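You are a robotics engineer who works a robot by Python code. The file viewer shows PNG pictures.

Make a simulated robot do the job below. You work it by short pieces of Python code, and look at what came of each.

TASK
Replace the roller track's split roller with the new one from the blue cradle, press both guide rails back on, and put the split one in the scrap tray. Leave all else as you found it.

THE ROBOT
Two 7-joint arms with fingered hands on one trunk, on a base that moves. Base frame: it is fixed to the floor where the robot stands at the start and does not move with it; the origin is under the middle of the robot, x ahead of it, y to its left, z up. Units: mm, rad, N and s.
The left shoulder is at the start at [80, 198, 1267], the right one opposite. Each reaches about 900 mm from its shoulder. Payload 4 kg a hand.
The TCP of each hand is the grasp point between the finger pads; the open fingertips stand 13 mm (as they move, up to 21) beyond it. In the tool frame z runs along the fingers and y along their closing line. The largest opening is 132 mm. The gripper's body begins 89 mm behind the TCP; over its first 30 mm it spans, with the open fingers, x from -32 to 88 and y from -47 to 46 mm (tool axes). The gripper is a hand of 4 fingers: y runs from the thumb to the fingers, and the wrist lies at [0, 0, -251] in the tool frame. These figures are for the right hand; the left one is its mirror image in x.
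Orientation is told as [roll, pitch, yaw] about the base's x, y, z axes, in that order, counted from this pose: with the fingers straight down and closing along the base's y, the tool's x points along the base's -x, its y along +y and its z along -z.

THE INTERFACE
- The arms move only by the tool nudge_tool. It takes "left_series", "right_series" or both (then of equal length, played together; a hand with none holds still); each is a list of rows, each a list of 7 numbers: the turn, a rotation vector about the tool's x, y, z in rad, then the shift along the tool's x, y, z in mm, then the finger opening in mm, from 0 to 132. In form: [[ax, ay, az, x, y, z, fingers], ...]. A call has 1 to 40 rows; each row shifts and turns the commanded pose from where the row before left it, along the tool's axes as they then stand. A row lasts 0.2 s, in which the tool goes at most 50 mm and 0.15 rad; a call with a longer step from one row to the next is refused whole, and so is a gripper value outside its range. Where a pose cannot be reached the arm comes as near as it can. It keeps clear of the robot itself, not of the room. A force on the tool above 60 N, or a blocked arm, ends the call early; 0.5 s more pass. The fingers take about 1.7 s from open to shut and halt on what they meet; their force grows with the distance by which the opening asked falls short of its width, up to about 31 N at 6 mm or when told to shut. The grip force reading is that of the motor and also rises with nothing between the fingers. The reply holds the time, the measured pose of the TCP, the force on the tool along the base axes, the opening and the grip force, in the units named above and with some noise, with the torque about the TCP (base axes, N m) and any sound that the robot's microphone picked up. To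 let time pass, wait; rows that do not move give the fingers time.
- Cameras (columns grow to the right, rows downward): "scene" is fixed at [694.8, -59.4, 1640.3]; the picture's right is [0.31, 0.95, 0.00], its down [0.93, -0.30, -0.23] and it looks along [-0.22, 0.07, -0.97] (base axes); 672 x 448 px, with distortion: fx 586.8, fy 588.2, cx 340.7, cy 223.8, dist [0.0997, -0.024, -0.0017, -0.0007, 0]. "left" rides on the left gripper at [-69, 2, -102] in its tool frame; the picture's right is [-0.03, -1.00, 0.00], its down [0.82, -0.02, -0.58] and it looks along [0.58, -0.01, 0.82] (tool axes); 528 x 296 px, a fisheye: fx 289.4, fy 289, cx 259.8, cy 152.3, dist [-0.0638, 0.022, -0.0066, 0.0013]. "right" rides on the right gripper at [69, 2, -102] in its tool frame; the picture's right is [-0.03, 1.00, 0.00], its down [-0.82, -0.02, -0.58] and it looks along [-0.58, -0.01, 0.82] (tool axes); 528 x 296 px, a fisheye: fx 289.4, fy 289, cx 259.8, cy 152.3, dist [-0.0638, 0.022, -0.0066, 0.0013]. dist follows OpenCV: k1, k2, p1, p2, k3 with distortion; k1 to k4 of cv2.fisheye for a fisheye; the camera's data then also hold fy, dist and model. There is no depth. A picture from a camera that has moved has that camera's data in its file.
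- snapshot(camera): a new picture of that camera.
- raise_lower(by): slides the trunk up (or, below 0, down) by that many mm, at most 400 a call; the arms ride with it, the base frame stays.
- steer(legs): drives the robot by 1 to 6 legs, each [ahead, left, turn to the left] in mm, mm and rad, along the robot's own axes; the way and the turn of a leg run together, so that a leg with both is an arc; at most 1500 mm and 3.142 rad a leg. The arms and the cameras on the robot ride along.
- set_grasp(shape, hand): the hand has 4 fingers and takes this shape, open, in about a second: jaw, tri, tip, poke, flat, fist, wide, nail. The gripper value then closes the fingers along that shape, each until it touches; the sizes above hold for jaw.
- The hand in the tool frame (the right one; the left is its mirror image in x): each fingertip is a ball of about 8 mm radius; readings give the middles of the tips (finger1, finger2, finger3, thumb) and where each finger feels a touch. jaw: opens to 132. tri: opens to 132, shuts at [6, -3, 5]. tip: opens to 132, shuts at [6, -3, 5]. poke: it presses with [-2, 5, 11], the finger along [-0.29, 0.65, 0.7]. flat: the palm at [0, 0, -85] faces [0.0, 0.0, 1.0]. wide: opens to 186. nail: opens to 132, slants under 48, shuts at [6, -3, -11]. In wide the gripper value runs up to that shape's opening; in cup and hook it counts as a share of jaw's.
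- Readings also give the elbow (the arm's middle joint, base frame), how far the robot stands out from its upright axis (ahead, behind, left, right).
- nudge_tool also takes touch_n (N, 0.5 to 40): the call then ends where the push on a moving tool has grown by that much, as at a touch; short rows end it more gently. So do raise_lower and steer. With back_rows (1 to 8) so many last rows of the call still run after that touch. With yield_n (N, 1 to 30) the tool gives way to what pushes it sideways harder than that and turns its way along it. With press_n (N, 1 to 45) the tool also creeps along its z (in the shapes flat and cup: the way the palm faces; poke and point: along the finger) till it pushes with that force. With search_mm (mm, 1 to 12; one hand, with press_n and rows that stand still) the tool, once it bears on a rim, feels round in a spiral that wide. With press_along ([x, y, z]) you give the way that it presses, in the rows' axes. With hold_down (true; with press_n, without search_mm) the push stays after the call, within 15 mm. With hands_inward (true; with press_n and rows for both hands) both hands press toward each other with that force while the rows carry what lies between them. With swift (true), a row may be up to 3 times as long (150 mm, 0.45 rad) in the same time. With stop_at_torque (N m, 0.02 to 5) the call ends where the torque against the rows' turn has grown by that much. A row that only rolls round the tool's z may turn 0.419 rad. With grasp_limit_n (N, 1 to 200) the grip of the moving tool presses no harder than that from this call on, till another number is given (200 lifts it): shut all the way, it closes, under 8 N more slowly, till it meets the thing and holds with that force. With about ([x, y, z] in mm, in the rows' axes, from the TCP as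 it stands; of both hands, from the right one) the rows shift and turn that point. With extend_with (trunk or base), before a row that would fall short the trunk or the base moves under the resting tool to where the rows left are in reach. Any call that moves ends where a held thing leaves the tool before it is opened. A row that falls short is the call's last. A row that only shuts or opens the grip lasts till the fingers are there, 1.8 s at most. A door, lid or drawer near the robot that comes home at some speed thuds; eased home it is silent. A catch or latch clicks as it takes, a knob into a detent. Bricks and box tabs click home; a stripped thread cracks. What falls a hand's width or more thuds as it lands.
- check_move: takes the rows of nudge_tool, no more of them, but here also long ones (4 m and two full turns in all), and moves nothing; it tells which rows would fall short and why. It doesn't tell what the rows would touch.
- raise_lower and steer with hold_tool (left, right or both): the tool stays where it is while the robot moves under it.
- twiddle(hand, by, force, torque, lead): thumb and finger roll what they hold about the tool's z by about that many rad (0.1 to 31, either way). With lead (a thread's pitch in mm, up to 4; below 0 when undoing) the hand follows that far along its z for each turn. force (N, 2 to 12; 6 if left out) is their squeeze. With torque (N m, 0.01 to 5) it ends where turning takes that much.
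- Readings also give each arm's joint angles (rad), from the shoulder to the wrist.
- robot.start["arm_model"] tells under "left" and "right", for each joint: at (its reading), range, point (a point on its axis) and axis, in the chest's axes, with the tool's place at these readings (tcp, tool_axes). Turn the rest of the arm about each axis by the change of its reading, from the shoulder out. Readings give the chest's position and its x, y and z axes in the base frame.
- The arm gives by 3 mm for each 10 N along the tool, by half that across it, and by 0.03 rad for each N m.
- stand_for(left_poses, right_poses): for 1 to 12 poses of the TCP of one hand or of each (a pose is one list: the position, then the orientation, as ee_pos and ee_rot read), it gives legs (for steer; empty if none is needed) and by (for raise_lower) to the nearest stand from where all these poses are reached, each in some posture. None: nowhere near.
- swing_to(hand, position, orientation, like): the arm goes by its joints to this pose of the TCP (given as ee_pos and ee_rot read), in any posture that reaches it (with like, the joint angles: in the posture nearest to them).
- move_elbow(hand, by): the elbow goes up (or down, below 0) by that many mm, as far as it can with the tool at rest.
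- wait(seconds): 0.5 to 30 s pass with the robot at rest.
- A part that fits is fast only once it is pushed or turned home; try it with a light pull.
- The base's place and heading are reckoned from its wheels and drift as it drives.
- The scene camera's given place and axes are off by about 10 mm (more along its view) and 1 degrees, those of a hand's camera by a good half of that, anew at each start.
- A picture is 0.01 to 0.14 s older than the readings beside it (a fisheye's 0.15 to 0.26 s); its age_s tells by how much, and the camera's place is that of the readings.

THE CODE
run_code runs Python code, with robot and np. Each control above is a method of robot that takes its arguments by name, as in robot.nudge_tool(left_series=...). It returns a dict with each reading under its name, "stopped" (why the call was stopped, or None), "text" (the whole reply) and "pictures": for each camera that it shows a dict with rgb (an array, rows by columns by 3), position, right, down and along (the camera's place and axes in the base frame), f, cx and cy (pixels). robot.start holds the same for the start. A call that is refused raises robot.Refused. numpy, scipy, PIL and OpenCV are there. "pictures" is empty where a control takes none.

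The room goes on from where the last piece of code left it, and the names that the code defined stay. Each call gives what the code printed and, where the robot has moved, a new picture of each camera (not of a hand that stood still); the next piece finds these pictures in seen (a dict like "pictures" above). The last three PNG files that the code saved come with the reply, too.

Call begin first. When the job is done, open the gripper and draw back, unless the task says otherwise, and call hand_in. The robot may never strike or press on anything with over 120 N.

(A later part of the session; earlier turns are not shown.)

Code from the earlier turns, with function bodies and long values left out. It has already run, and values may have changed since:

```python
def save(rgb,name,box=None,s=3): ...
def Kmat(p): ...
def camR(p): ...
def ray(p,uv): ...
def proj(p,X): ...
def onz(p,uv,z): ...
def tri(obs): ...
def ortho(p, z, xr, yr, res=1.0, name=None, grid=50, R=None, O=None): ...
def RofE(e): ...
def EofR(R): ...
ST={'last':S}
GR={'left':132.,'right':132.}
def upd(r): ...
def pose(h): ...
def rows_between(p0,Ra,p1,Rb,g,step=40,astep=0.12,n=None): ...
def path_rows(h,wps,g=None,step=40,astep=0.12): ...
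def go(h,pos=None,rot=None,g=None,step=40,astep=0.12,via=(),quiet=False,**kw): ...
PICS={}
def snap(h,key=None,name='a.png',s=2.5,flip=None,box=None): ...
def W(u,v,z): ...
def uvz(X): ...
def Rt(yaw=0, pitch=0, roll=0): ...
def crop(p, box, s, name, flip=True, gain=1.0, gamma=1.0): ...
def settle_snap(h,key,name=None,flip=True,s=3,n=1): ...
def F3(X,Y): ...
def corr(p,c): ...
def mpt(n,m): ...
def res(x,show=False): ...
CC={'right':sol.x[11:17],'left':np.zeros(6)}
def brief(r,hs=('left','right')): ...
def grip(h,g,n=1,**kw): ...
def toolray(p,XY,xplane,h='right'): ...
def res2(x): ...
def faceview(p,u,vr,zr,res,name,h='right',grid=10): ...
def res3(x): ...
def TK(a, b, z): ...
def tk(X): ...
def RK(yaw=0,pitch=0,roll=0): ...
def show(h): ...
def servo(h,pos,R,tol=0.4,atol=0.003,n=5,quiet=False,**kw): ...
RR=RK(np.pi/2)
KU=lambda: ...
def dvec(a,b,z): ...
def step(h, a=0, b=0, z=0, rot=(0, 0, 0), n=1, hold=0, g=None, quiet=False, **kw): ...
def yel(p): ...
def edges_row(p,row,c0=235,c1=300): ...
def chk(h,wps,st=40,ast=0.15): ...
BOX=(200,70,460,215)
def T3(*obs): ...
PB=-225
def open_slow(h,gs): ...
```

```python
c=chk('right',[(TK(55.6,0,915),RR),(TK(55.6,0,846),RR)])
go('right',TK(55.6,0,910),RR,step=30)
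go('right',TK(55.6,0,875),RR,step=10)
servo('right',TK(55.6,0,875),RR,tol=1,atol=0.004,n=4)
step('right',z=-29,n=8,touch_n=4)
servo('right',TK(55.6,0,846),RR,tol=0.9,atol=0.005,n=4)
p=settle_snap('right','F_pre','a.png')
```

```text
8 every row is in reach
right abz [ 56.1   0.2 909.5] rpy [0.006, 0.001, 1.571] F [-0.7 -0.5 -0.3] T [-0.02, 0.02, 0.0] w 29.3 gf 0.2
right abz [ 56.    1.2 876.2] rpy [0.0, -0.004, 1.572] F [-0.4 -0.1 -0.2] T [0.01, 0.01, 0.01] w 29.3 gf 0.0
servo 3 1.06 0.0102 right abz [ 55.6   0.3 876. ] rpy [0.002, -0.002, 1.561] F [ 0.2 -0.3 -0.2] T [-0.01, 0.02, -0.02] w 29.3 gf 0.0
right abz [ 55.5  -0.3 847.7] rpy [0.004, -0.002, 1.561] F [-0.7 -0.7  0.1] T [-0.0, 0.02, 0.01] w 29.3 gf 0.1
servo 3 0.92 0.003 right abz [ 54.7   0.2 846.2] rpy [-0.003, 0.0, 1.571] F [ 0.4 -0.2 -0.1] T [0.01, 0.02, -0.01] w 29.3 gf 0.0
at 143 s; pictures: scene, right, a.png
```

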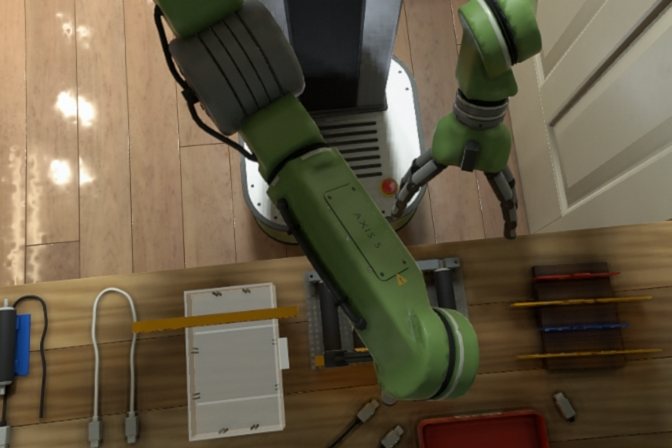

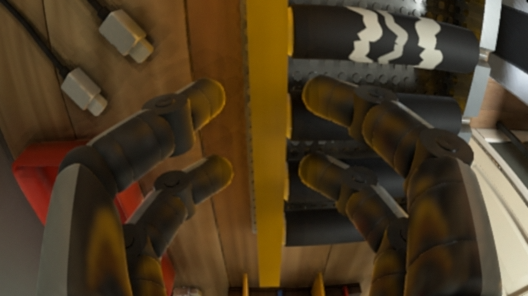

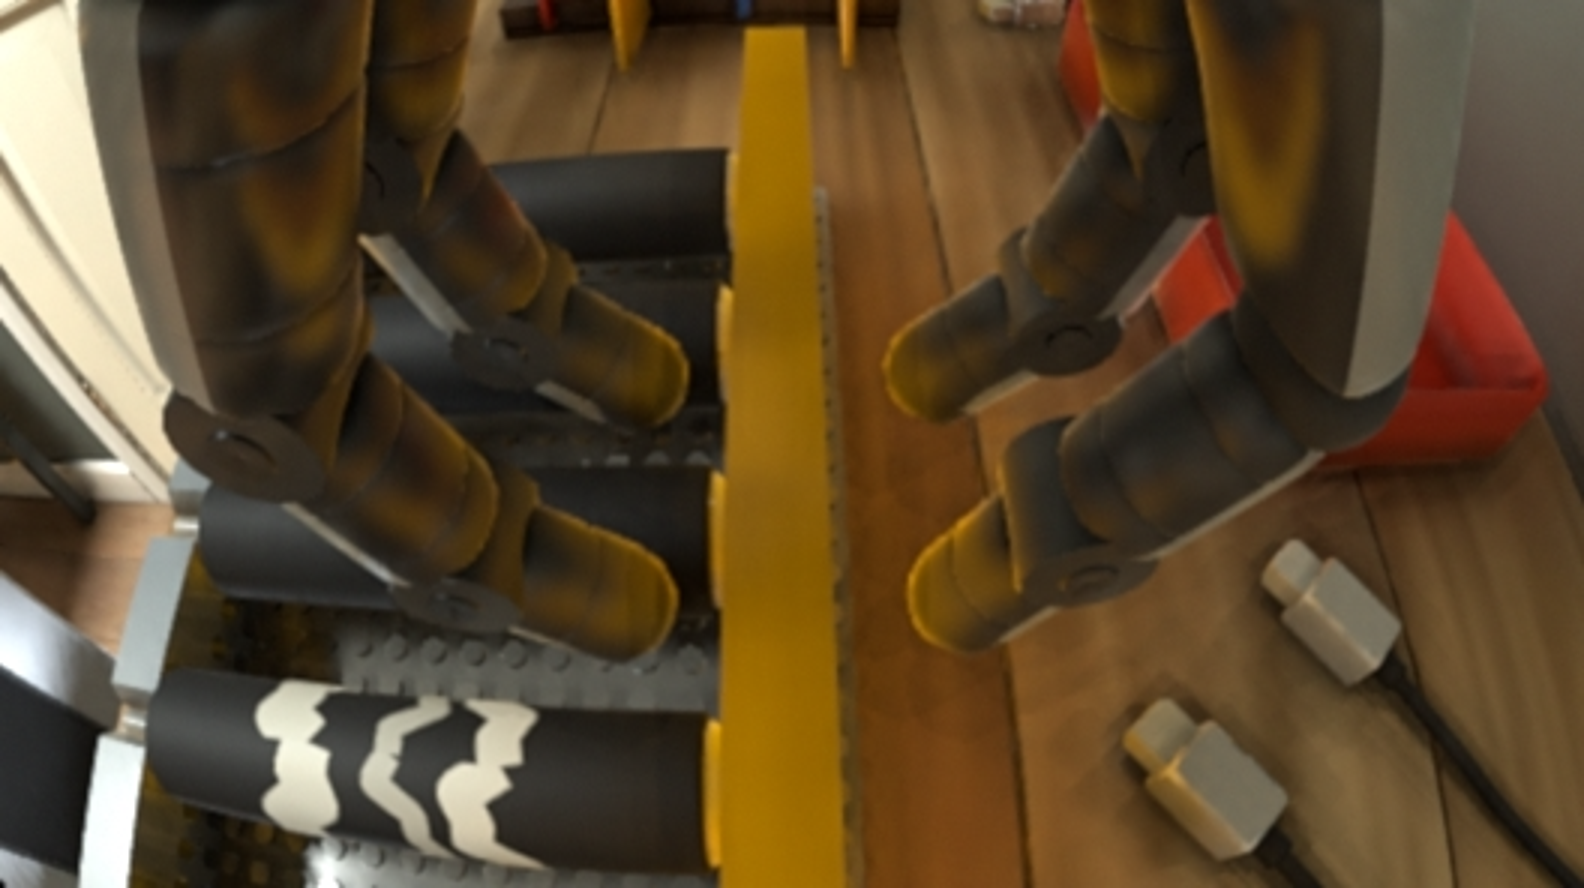

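```python
step('right',a=-1,hold=2)
grip('right',0)
p=settle_snap('right','F_grip','a.png');show('right')
for i in range(3): step('right',z=2,n=2,hold=3)
p=settle_snap('right','F_pull','b.png')
p=settle_snap('left','L5',None);crop(p,BOX,6,'c.png',gamma=0.8)
```

```text
right abz [ 54.8  -0.1 847. ] rpy [-0.005, 0.0, 1.571] F [-0.1 -0.2  0.3] T [0.0, -0.01, -0.04] w 29.3 gf 0.1
right abz [ 56.   -0.1 845.2] rpy [-0.002, 0.002, 1.571] F [-0.2  0.3 -0. ] T [-0.0, 0.02, -0.03] w 8.9 gf 31.4
   > right_touch: [[18.2, 6.2, 4.6], [-17.9, 7.0, 4.4], [-17.7, -6.7, 3.8], [18.7, -5.5, 3.9]]
right abz [ 56.1  -0.1 845.2] rpy [-0.002, 0.002, 1.571] F [-1.4  1.4 -3. ] T [-0.04, -0.01, -0.02] w 8.9 gf 30.8
right abz [ 54.3  -0.2 848.8] rpy [-0.003, 0.0, 1.571] F [-0.6  0.1  0.1] T [0.0, -0.05, -0.01] w 9.0 gf 30.9
   > right_touch: [[17.6, 5.8, 5.0], [-17.7, 6.0, 4.0], [-17.7, -6.0, 4.5], [17.9, -5.8, 3.7]]
   > heard: pop
right abz [ 54.5  -0.5 849.4] rpy [-0.005, 0.0, 1.571] F [ 0.   0.5 -0. ] T [0.01, 0.0, -0.03] w 9.0 gf 31.4
   > right_touch: [[16.9, 6.8, 5.1], [-17.7, 5.9, 4.1], [-17.9, -5.8, 4.2], [18.3, -5.6, 3.5]]
right abz [ 53.   -1.4 853.4] rpy [-0.003, 0.0, 1.571] F [-0.2  0.1 -0.1] T [-0.02, -0.0, 0.0] w 9.0 gf 31.0
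   > right_touch: [[18.5, 6.5, 5.3], [-18.3, 6.2, 3.7], [-18.6, -5.7, 4.0], [17.9, -6.7, 3.4]]
at 151 s; pictures: scene, right, a.png, b.png, c.png
```

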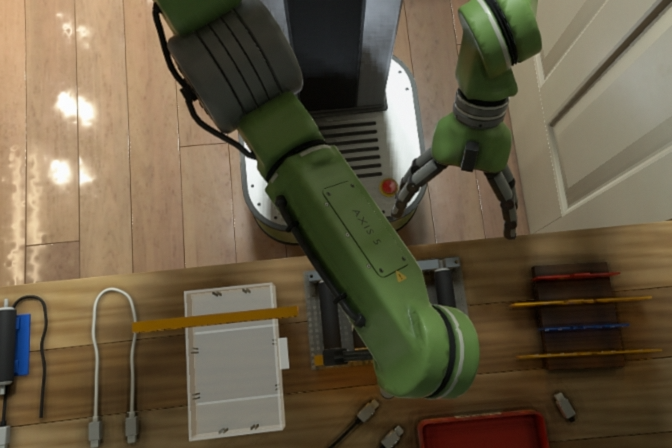

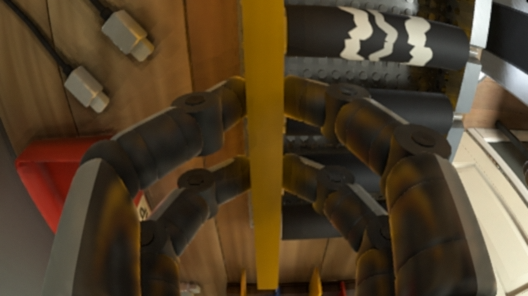

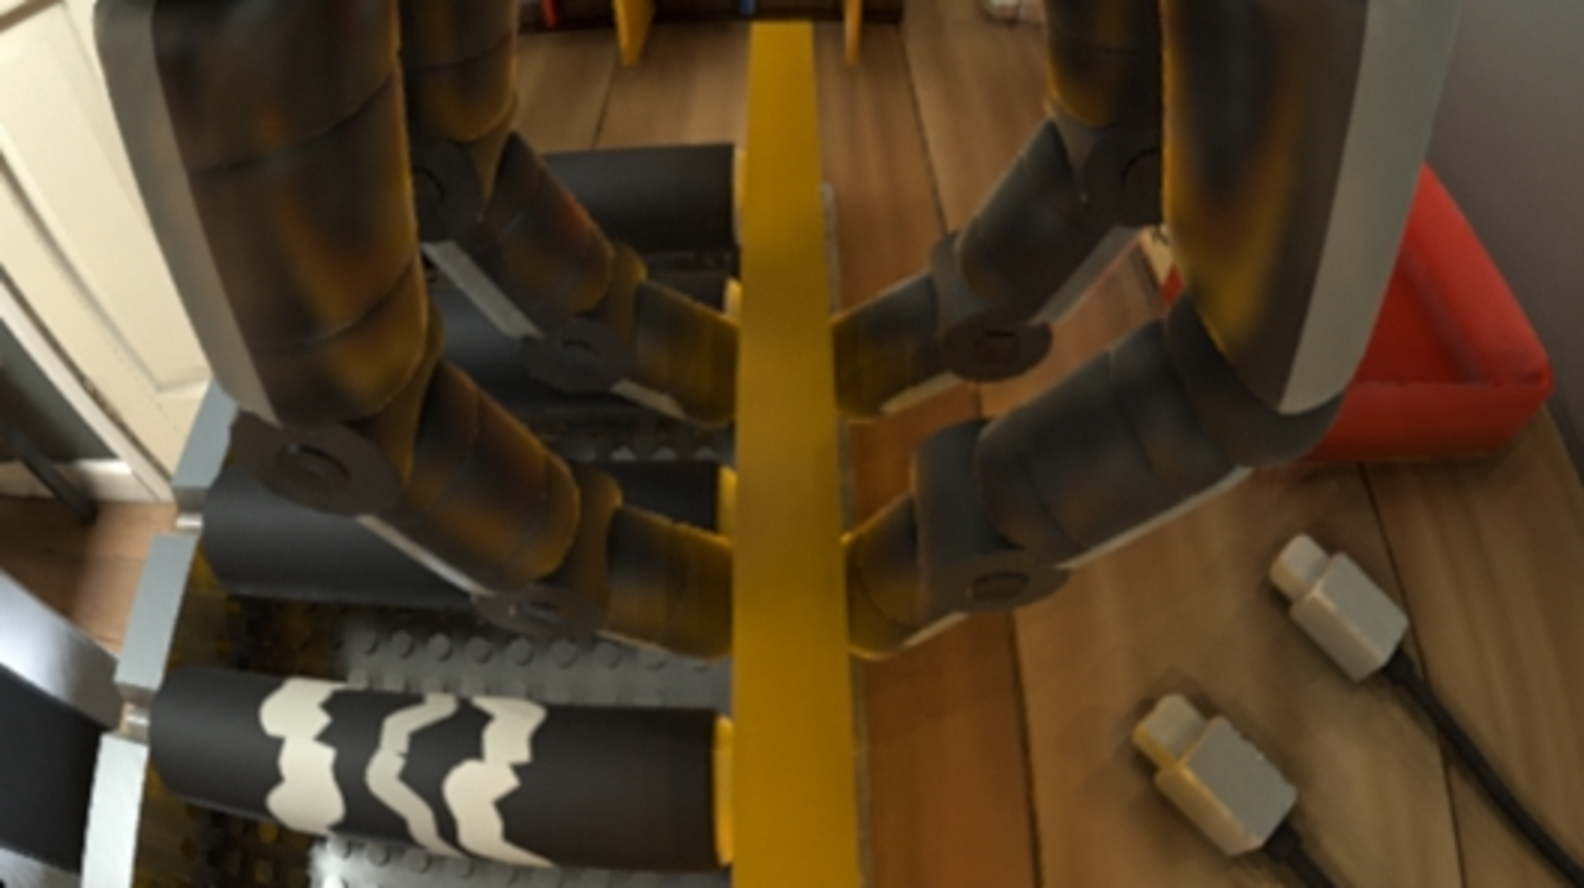

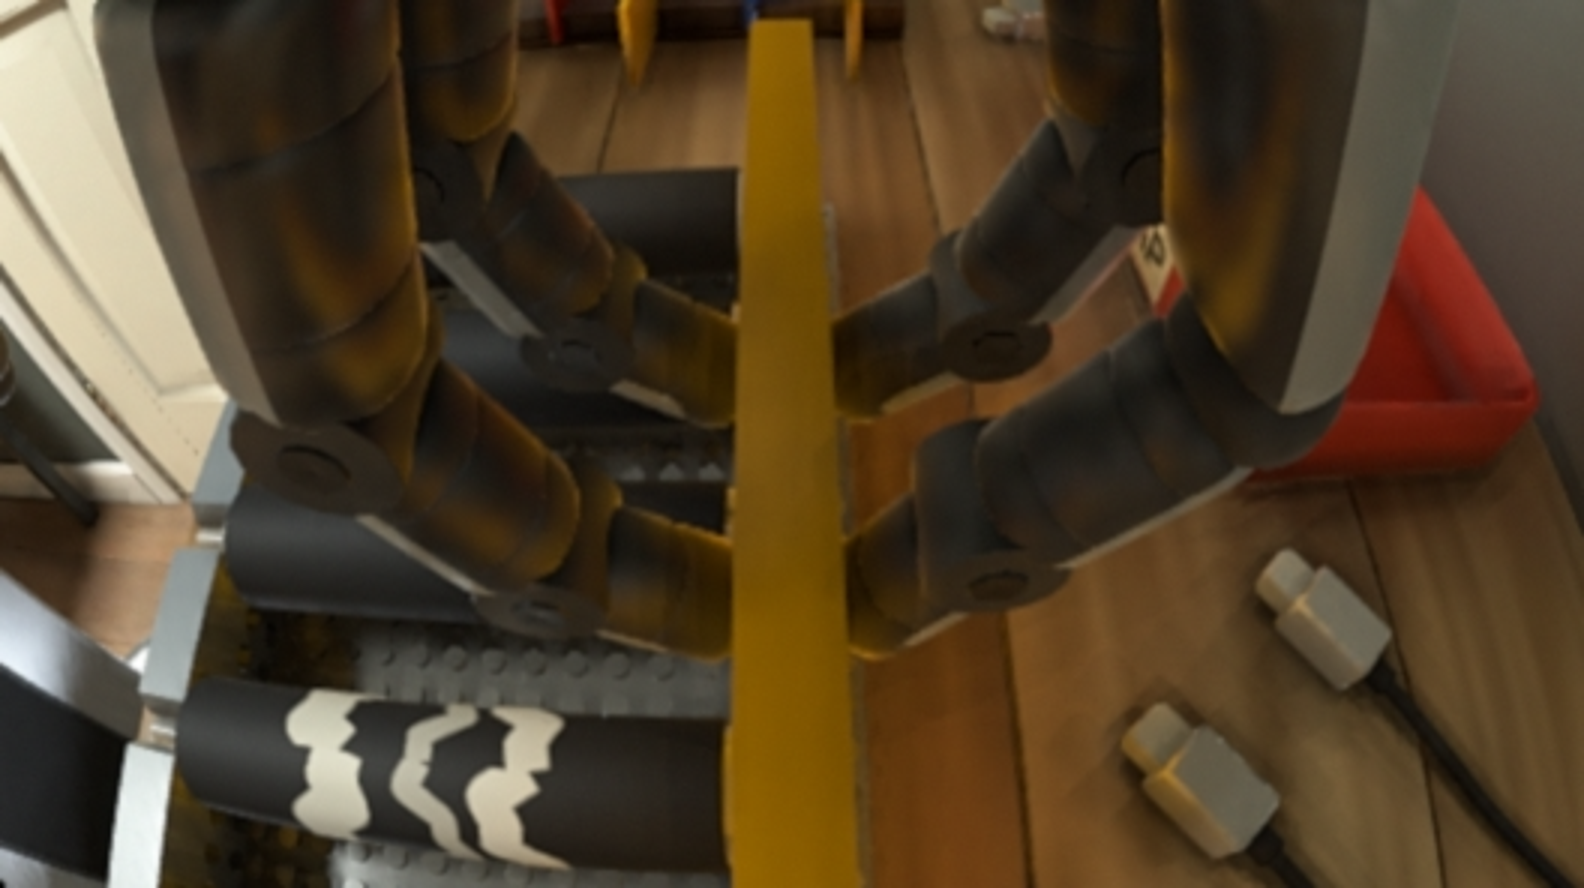

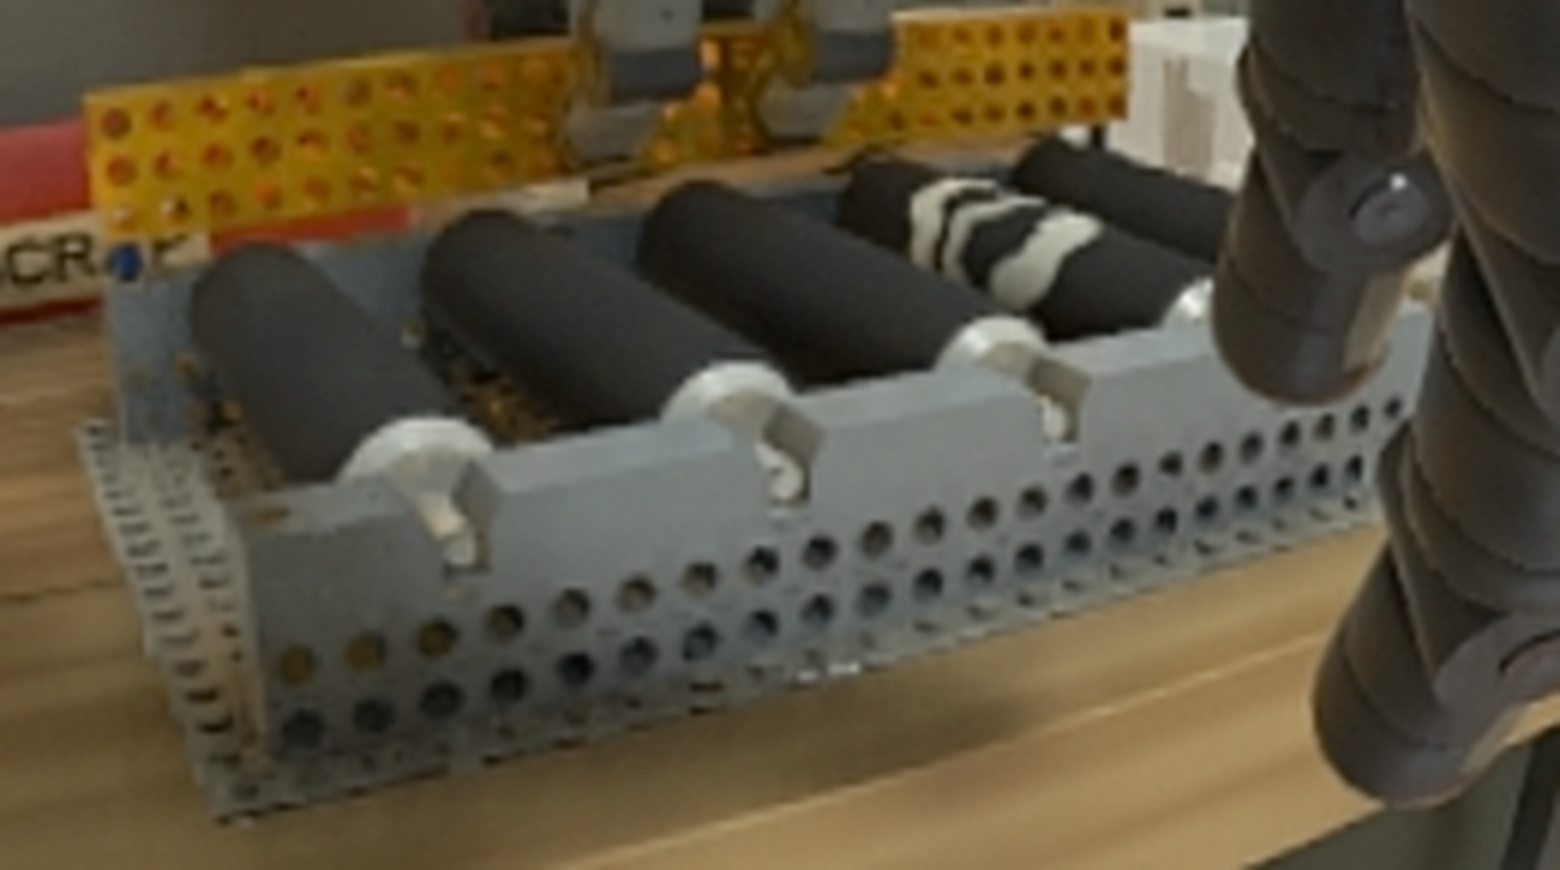

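```python
step('right',z=12,n=4,touch_n=5)
go('right',TK(60,0,910),RR,step=15)
go('right',TK(85,PB,910),RR,step=25)
go('right',TK(85,PB,872),RR,step=10)
r=step('right',z=-17,n=20,touch_n=2)
upd(robot.wait(seconds=0.5));show('right')
p=settle_snap('right','park2','a.png')
```

```text
right abz [ 54.2  -1.1 865.6] rpy [-0.003, 0.0, 1.571] F [ 0.  -0.5 -0.1] T [0.0, -0.01, 0.02] w 9.0 gf 31.5
   > right_touch: [[18.0, 5.7, 5.3], [-17.7, 6.0, 3.1], [-18.0, -5.4, 3.9], [18.4, -5.7, 3.3]]
right abz [ 59.9   0.4 908. ] rpy [-0.005, 0.0, 1.571] F [ 0.8  0.8 -0.3] T [0.02, -0.03, 0.01] w 9.0 gf 30.9
   > right_touch: [[17.9, 5.9, 5.4], [-17.5, 6.1, 4.5], [-18.4, -6.1, 3.8], [17.9, -5.5, 3.2]]
right abz [  84.9 -223.   910.1] rpy [0.005, 0.0, 1.572] F [-0.2  0.3 -1.2] T [0.0, -0.01, -0.03] w 9.6 gf 31.4
   > right_touch: [[17.7, 6.9, 4.4], [-18.2, 5.9, 3.8], [-18.3, -6.9, 4.3], [18.7, -6.4, 4.7]]
right abz [  84.7 -227.   872.7] rpy [0.001, 0.003, 1.573] F [ 0.3  0.4 -0.2] T [-0.02, -0.04, -0.01] w 9.6 gf 31.3
   > right_touch: [[18.2, 7.0, 5.1], [-18.1, 5.7, 4.2], [-18.2, -5.5, 4.2], [18.1, -6.0, 3.2]]
STOPPED: stopped in row 19 (right hand): the force on the tool changed by as much as was asked; the commanded pose now lies on the row's line, as far along as the tool got
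right abz [  84.9 -225.7  858.9] rpy [0.001, 0.003, 1.573] F [ 0.1 -0.7 -0.9] T [0.0, 0.03, -0.01] w 9.5 gf 30.9
   > right_touch: [[18.2, 7.0, 5.8], [-17.8, 6.0, 4.7], [-18.4, -6.5, 4.1], [18.4, -5.4, 3.8]]
   > stopped in row 19 (right hand): the force on the tool changed by as much as was asked; the commanded pose now lies on the row's line, as far along as the tool got
right abz [  84.9 -225.7  858.9] rpy [0.0, 0.003, 1.573] F [ 0.2  0.4 -0.3] T [0.01, 0.01, -0.04] w 9.5 gf 30.9
at 163 s; pictures: scene, right, a.png
```

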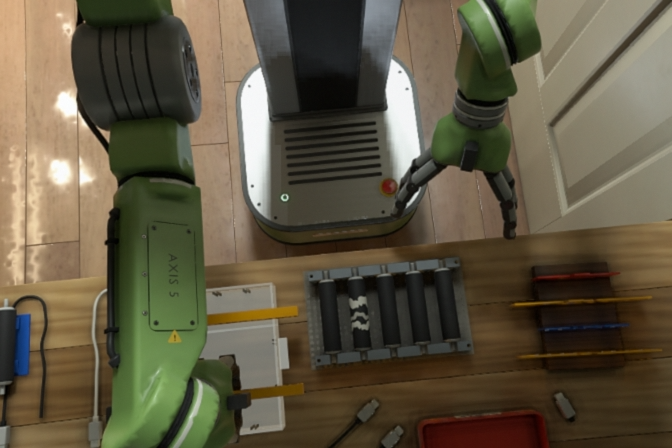

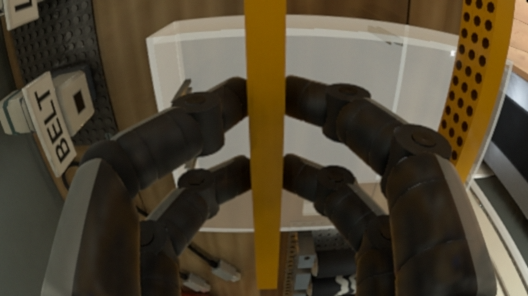

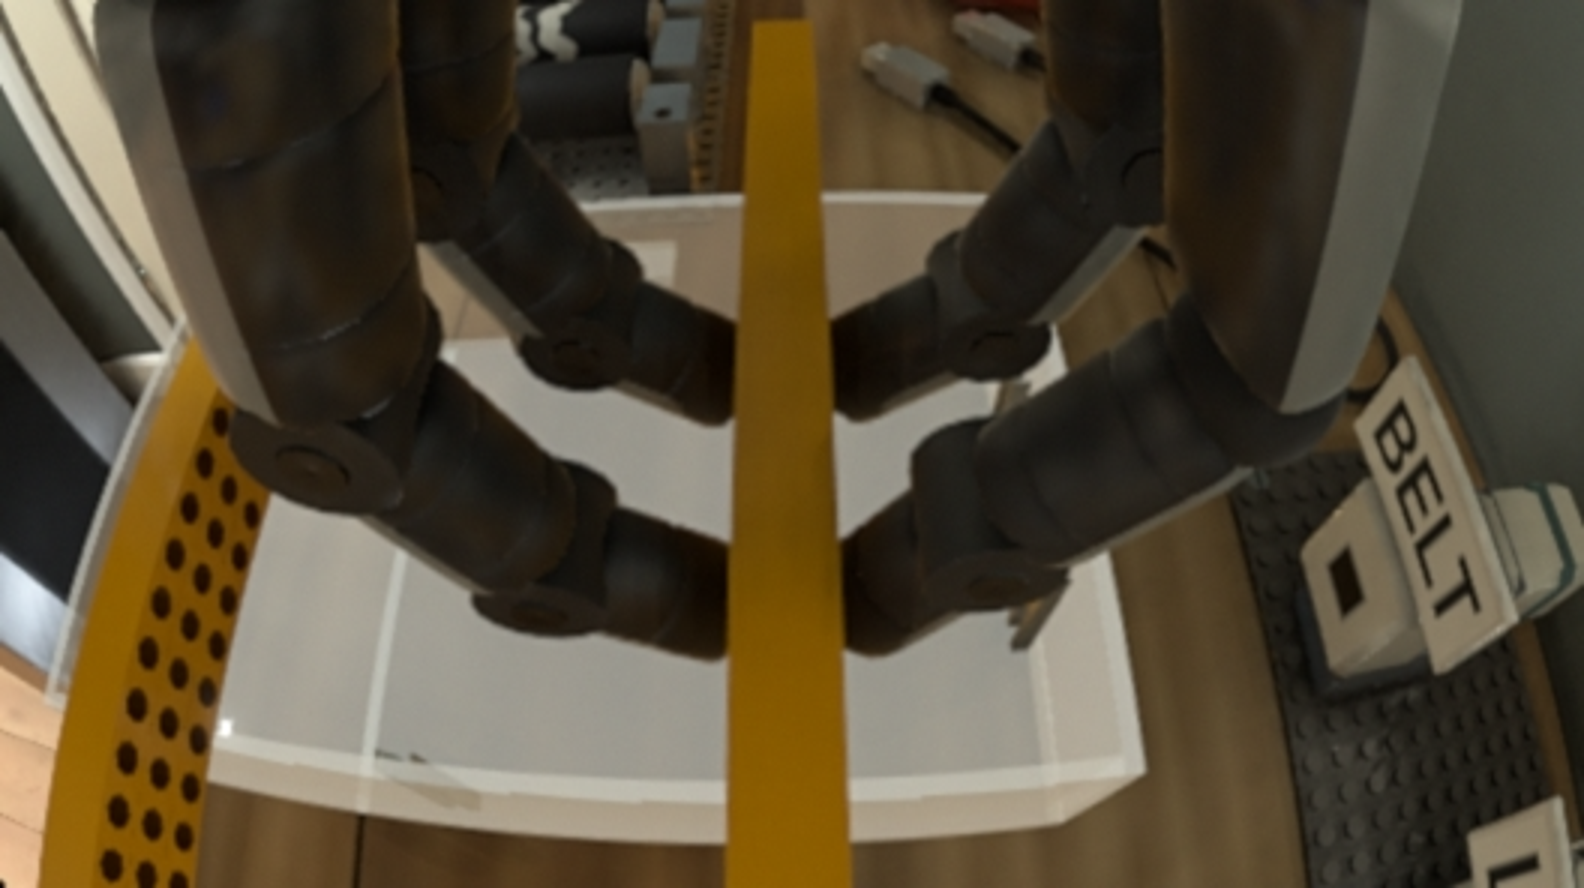

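```python
step('right',z=-0.6,hold=3)
open_slow('right',[6,9,13,13,17,17])
p=settle_snap('right','park2b',None)
open_slow('right',[22,30])
PARK_F=pose('right')
r=step('right',z=60,n=5)
p=settle_snap('right','park2c','a.png')
R0K=RK(0)
go('right',TK(0,-40,925),R0K,step=25,g=50)
go('right',TK(0,-40,875),R0K,step=15)
p=settle_snap('right','roll1','b.png')
```

```text
right abz [  84.9 -225.6  858.8] rpy [0.0, 0.003, 1.573] F [-0.2  0.1  1. ] T [-0.01, 0.02, -0.01] w 9.5 gf 30.9
   > right_touch: [[17.0, 6.5, 5.0], [-17.6, 6.4, 4.5], [-18.0, -5.8, 4.1], [19.3, -5.3, 3.9]]
right abz [  85.1 -225.6  858.6] rpy [0.0, 0.003, 1.573] F [-0.  -0.2  1.1] T [-0.04, -0.02, -0.03] w 16.1 gf 0.0
right abz [  85.1 -225.6  858.6] rpy [0.0, 0.003, 1.573] F [-0. -0.  0.] T [0.01, 0.0, -0.01] w 29.3 gf 0.1
right abz [  86.  -225.8  918.3] rpy [-0.003, 0.001, 1.574] F [-0.3 -0.5  0.2] T [-0.02, 0.05, 0.0] w 29.3 gf 0.1
right abz [ -1.2 -39.7 926. ] rpy [0.004, -0.001, -0.002] F [-0.1 -0.1  0.4] T [-0.01, 0.03, -0.02] w 49.9 gf 0.0
right abz [  1.4 -41.3 875.8] rpy [-0.001, 0.006, -0.0] F [-0.8  0.1 -0.5] T [-0.02, -0.01, -0.05] w 49.8 gf 0.1
at 174 s; pictures: scene, right, a.png, b.png
```

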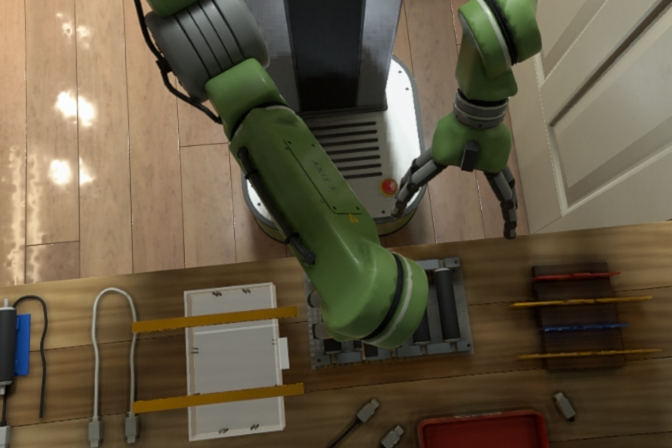

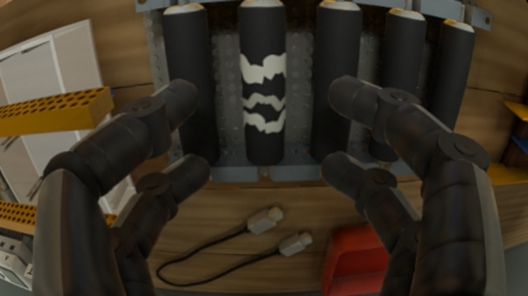

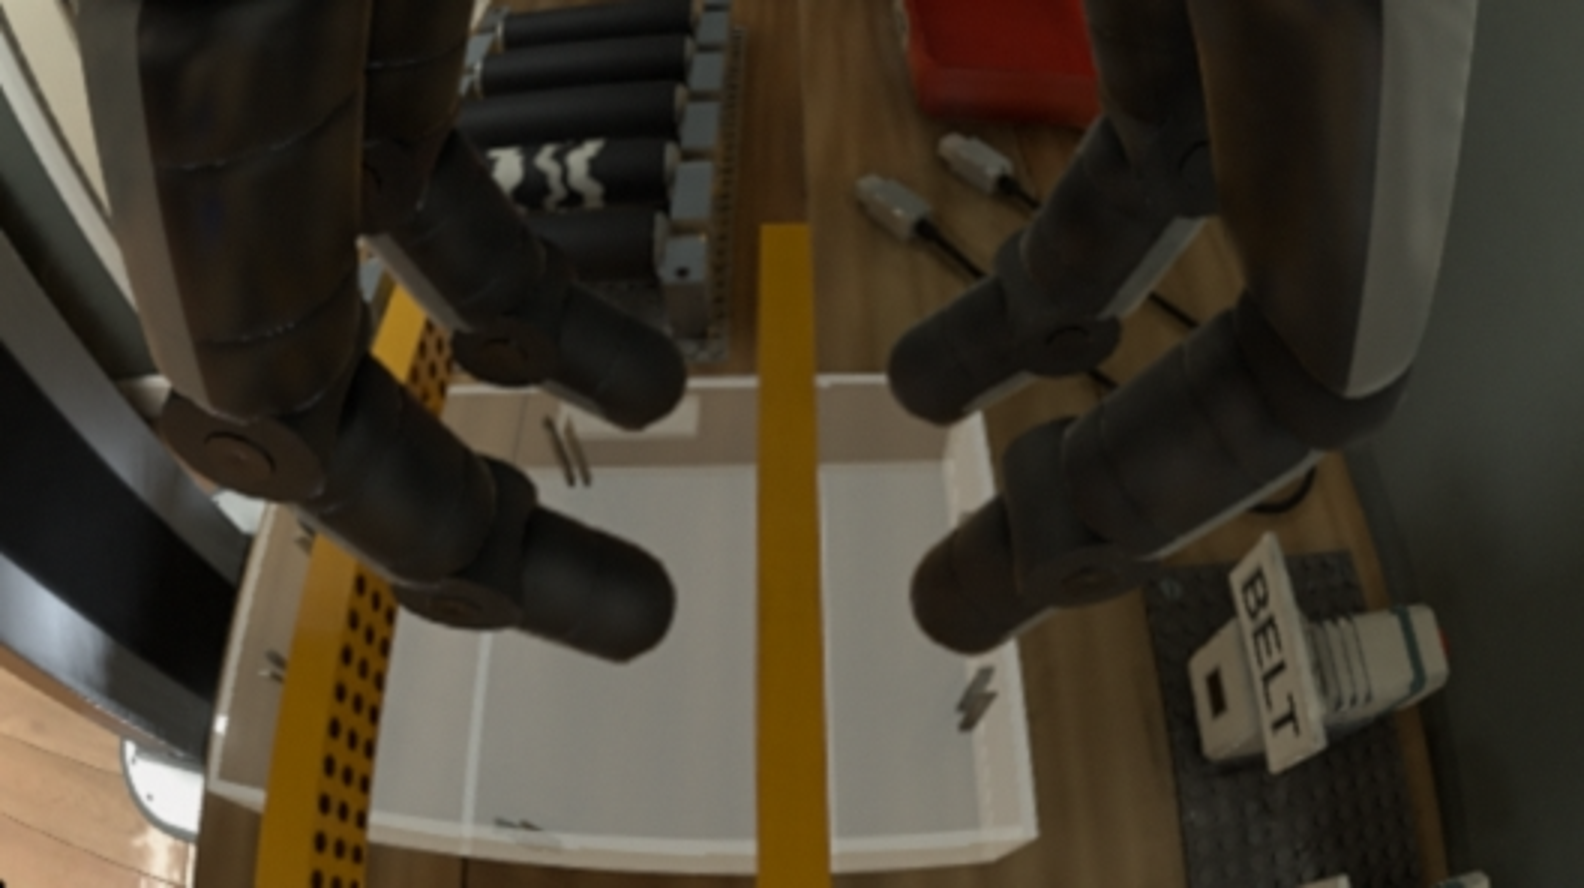

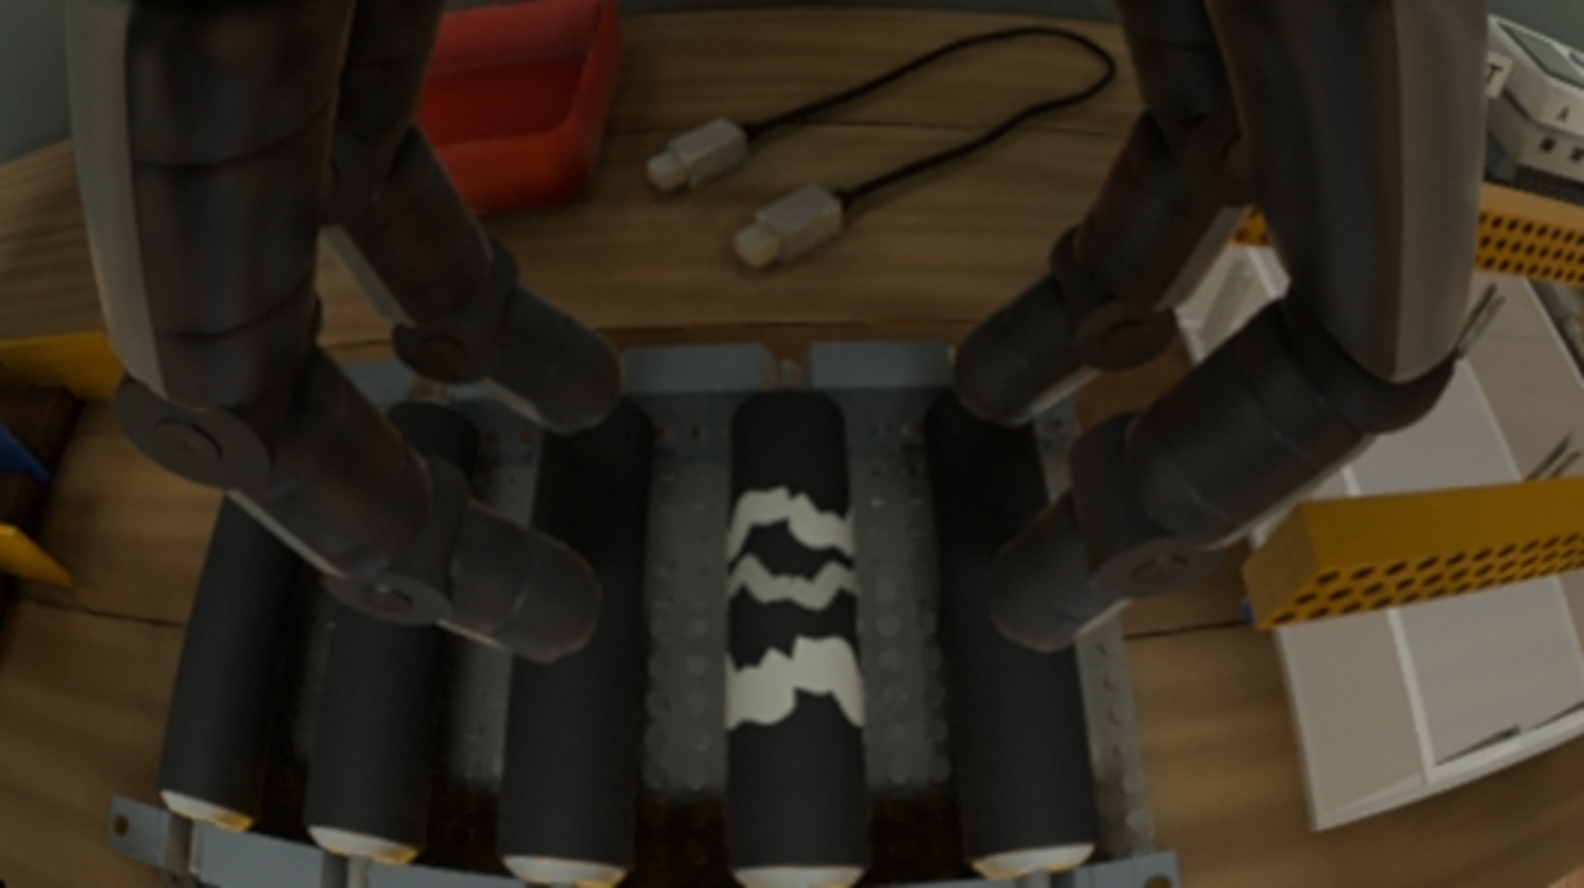

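```python
grip('right',23)
go('right',TK(0,-40,850),R0K,step=6,touch_n=3)
p=settle_snap('right','roll2','a.png');print(ST['last']['right_fingertips'])
p=settle_snap('left','L6',None);crop(p,BOX,6,'b.png',gamma=0.8)
p=PICS['g26']
for n,XY,xp in [('near L',(467,603),27),('far L',(517,352),-9),('near R',(1075,575),27),('far R',(1048,333),-9),('tipL',(640,603),18),('tipR',(948,603),18),('tipLf',(655,378),-18),('tipRf',(918,375),-18)]: print(n,toolray(p,XY,xp))
```

```text
right abz [  1.3 -41.4 876. ] rpy [0.0, 0.004, -0.0] F [ 0.2  0.  -0.1] T [-0.02, -0.02, -0.03] w 21.4 gf 0.0
right abz [ -0.2 -39.7 849. ] rpy [-0.001, -0.004, -0.001] F [ 0.2  0.1 -0.4] T [-0.04, -0.02, -0.04] w 22.5 gf 0.0
[[17.9, 18.8, 4.4], [-17.3, 19.0, 4.5], [-17.5, -19.1, 5.0], [18.9, -19.7, 4.3]]
near L [27.  38.2 -7.2]
far L [ -9.   36.6 -10.6]
near R [ 27.  -32.4 -12.9]
far R [ -9.  -35.9 -12.6]
tipL [18.  20.5 12. ]
tipR [ 18.  -22.6  13.9]
tipLf [-18.   20.2   7.2]
tipRf [-18.  -20.9   7.7]
at 178 s; pictures: scene, right, a.png, b.png
```

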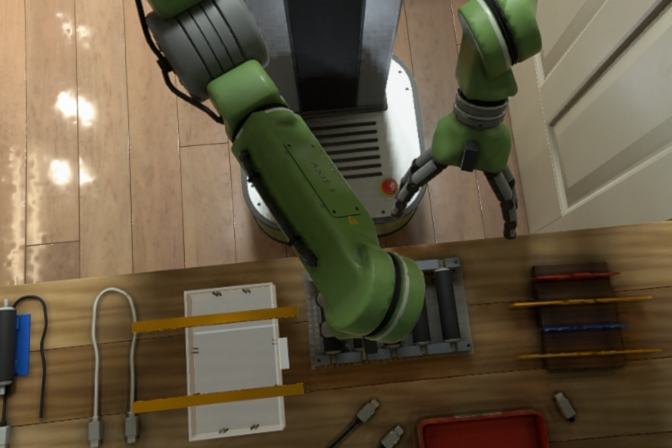

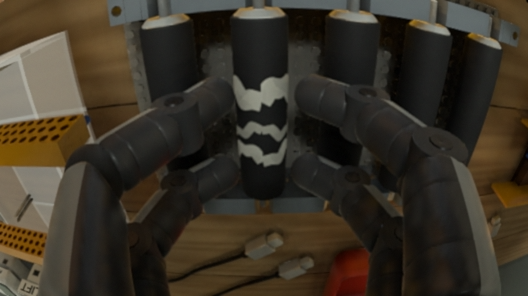

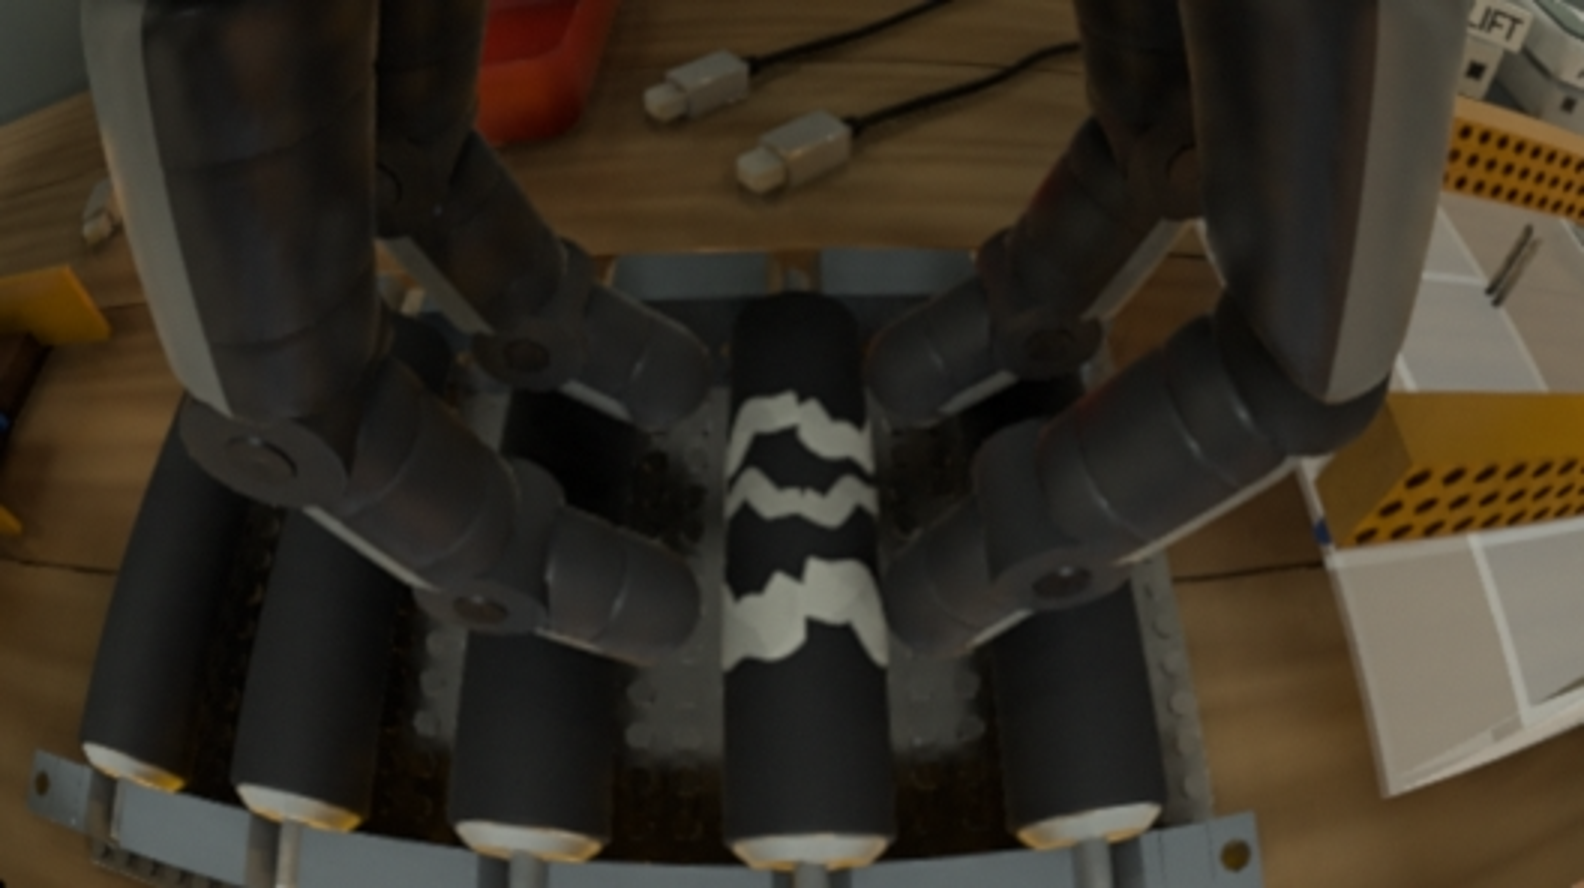

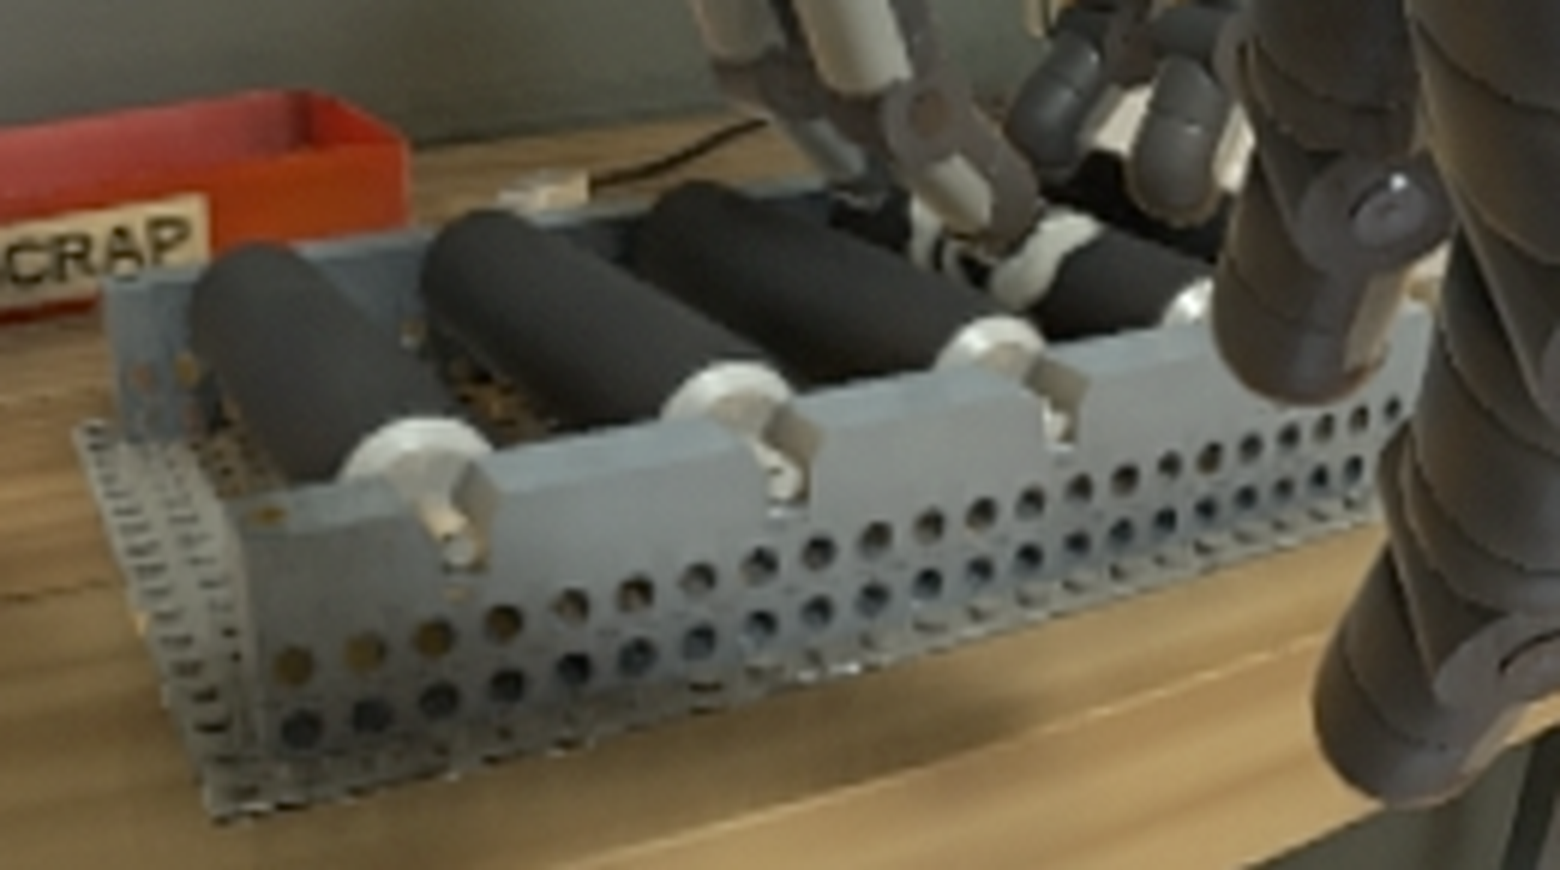

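```python
step('right',b=-1.5,z=-4,n=3,hold=2)
p=settle_snap('right','roll3',None);crop(p,(170,90,360,296),6,'a.png',gamma=0.6)
r=step('right',z=-14,n=20,touch_n=3)
upd(robot.wait(seconds=0.5));show('right');print([l for l in ST['last']['text'].split('\n') if 'right_finger' in l or 'touch' in l])
p=settle_snap('right','roll4',None);crop(p,(130,60,400,296),5,'b.png',gamma=0.6)
p=settle_snap('left','L7',None);crop(p,BOX,6,'c.png',gamma=0.8)
```

```text
right abz [ -1.5 -41.5 844.5] rpy [-0.001, -0.004, -0.001] F [ 0.2 -0.   0.1] T [-0.01, -0.02, 0.01] w 22.5 gf 0.0
STOPPED: stopped in row 17 (right hand): the force on the tool changed by as much as was asked; the commanded pose now lies on the row's line, as far along as the tool got
right abz [  0.1 -41.2 836.6] rpy [-0.001, -0.006, -0.001] F [ 0.6 -0.6  1.9] T [0.03, 0.03, 0.0] w 22.6 gf 0.1
   > right_touch: [[18.2, 33.1, 3.7], [-17.6, 33.3, 3.2], [-18.2, -30.6, 4.8], -]
   > stopped in row 17 (right hand): the force on the tool changed by as much as was asked; the commanded pose now lies on the row's line, as far along as the tool got
right abz [  0.  -41.  836.7] rpy [-0.001, -0.004, -0.0] F [ 0.5 -0.4  2.1] T [-0.01, 0.01, 0.04] w 22.5 gf 0.0
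['right_fingertips: [[17.9, 18.8, 4.4], [-17.3, 19.0, 4.5], [-18.1, -19.3, 5.9], [18.9, -19.7, 4.3]]', 'right_touch: [[18.4, 32.6, 3.3], [-18.6, 32.5, 2.9], [-17.4, -32.1, 3.3], -]']
at 185 s; pictures: scene, right, a.png, b.png, c.png
```

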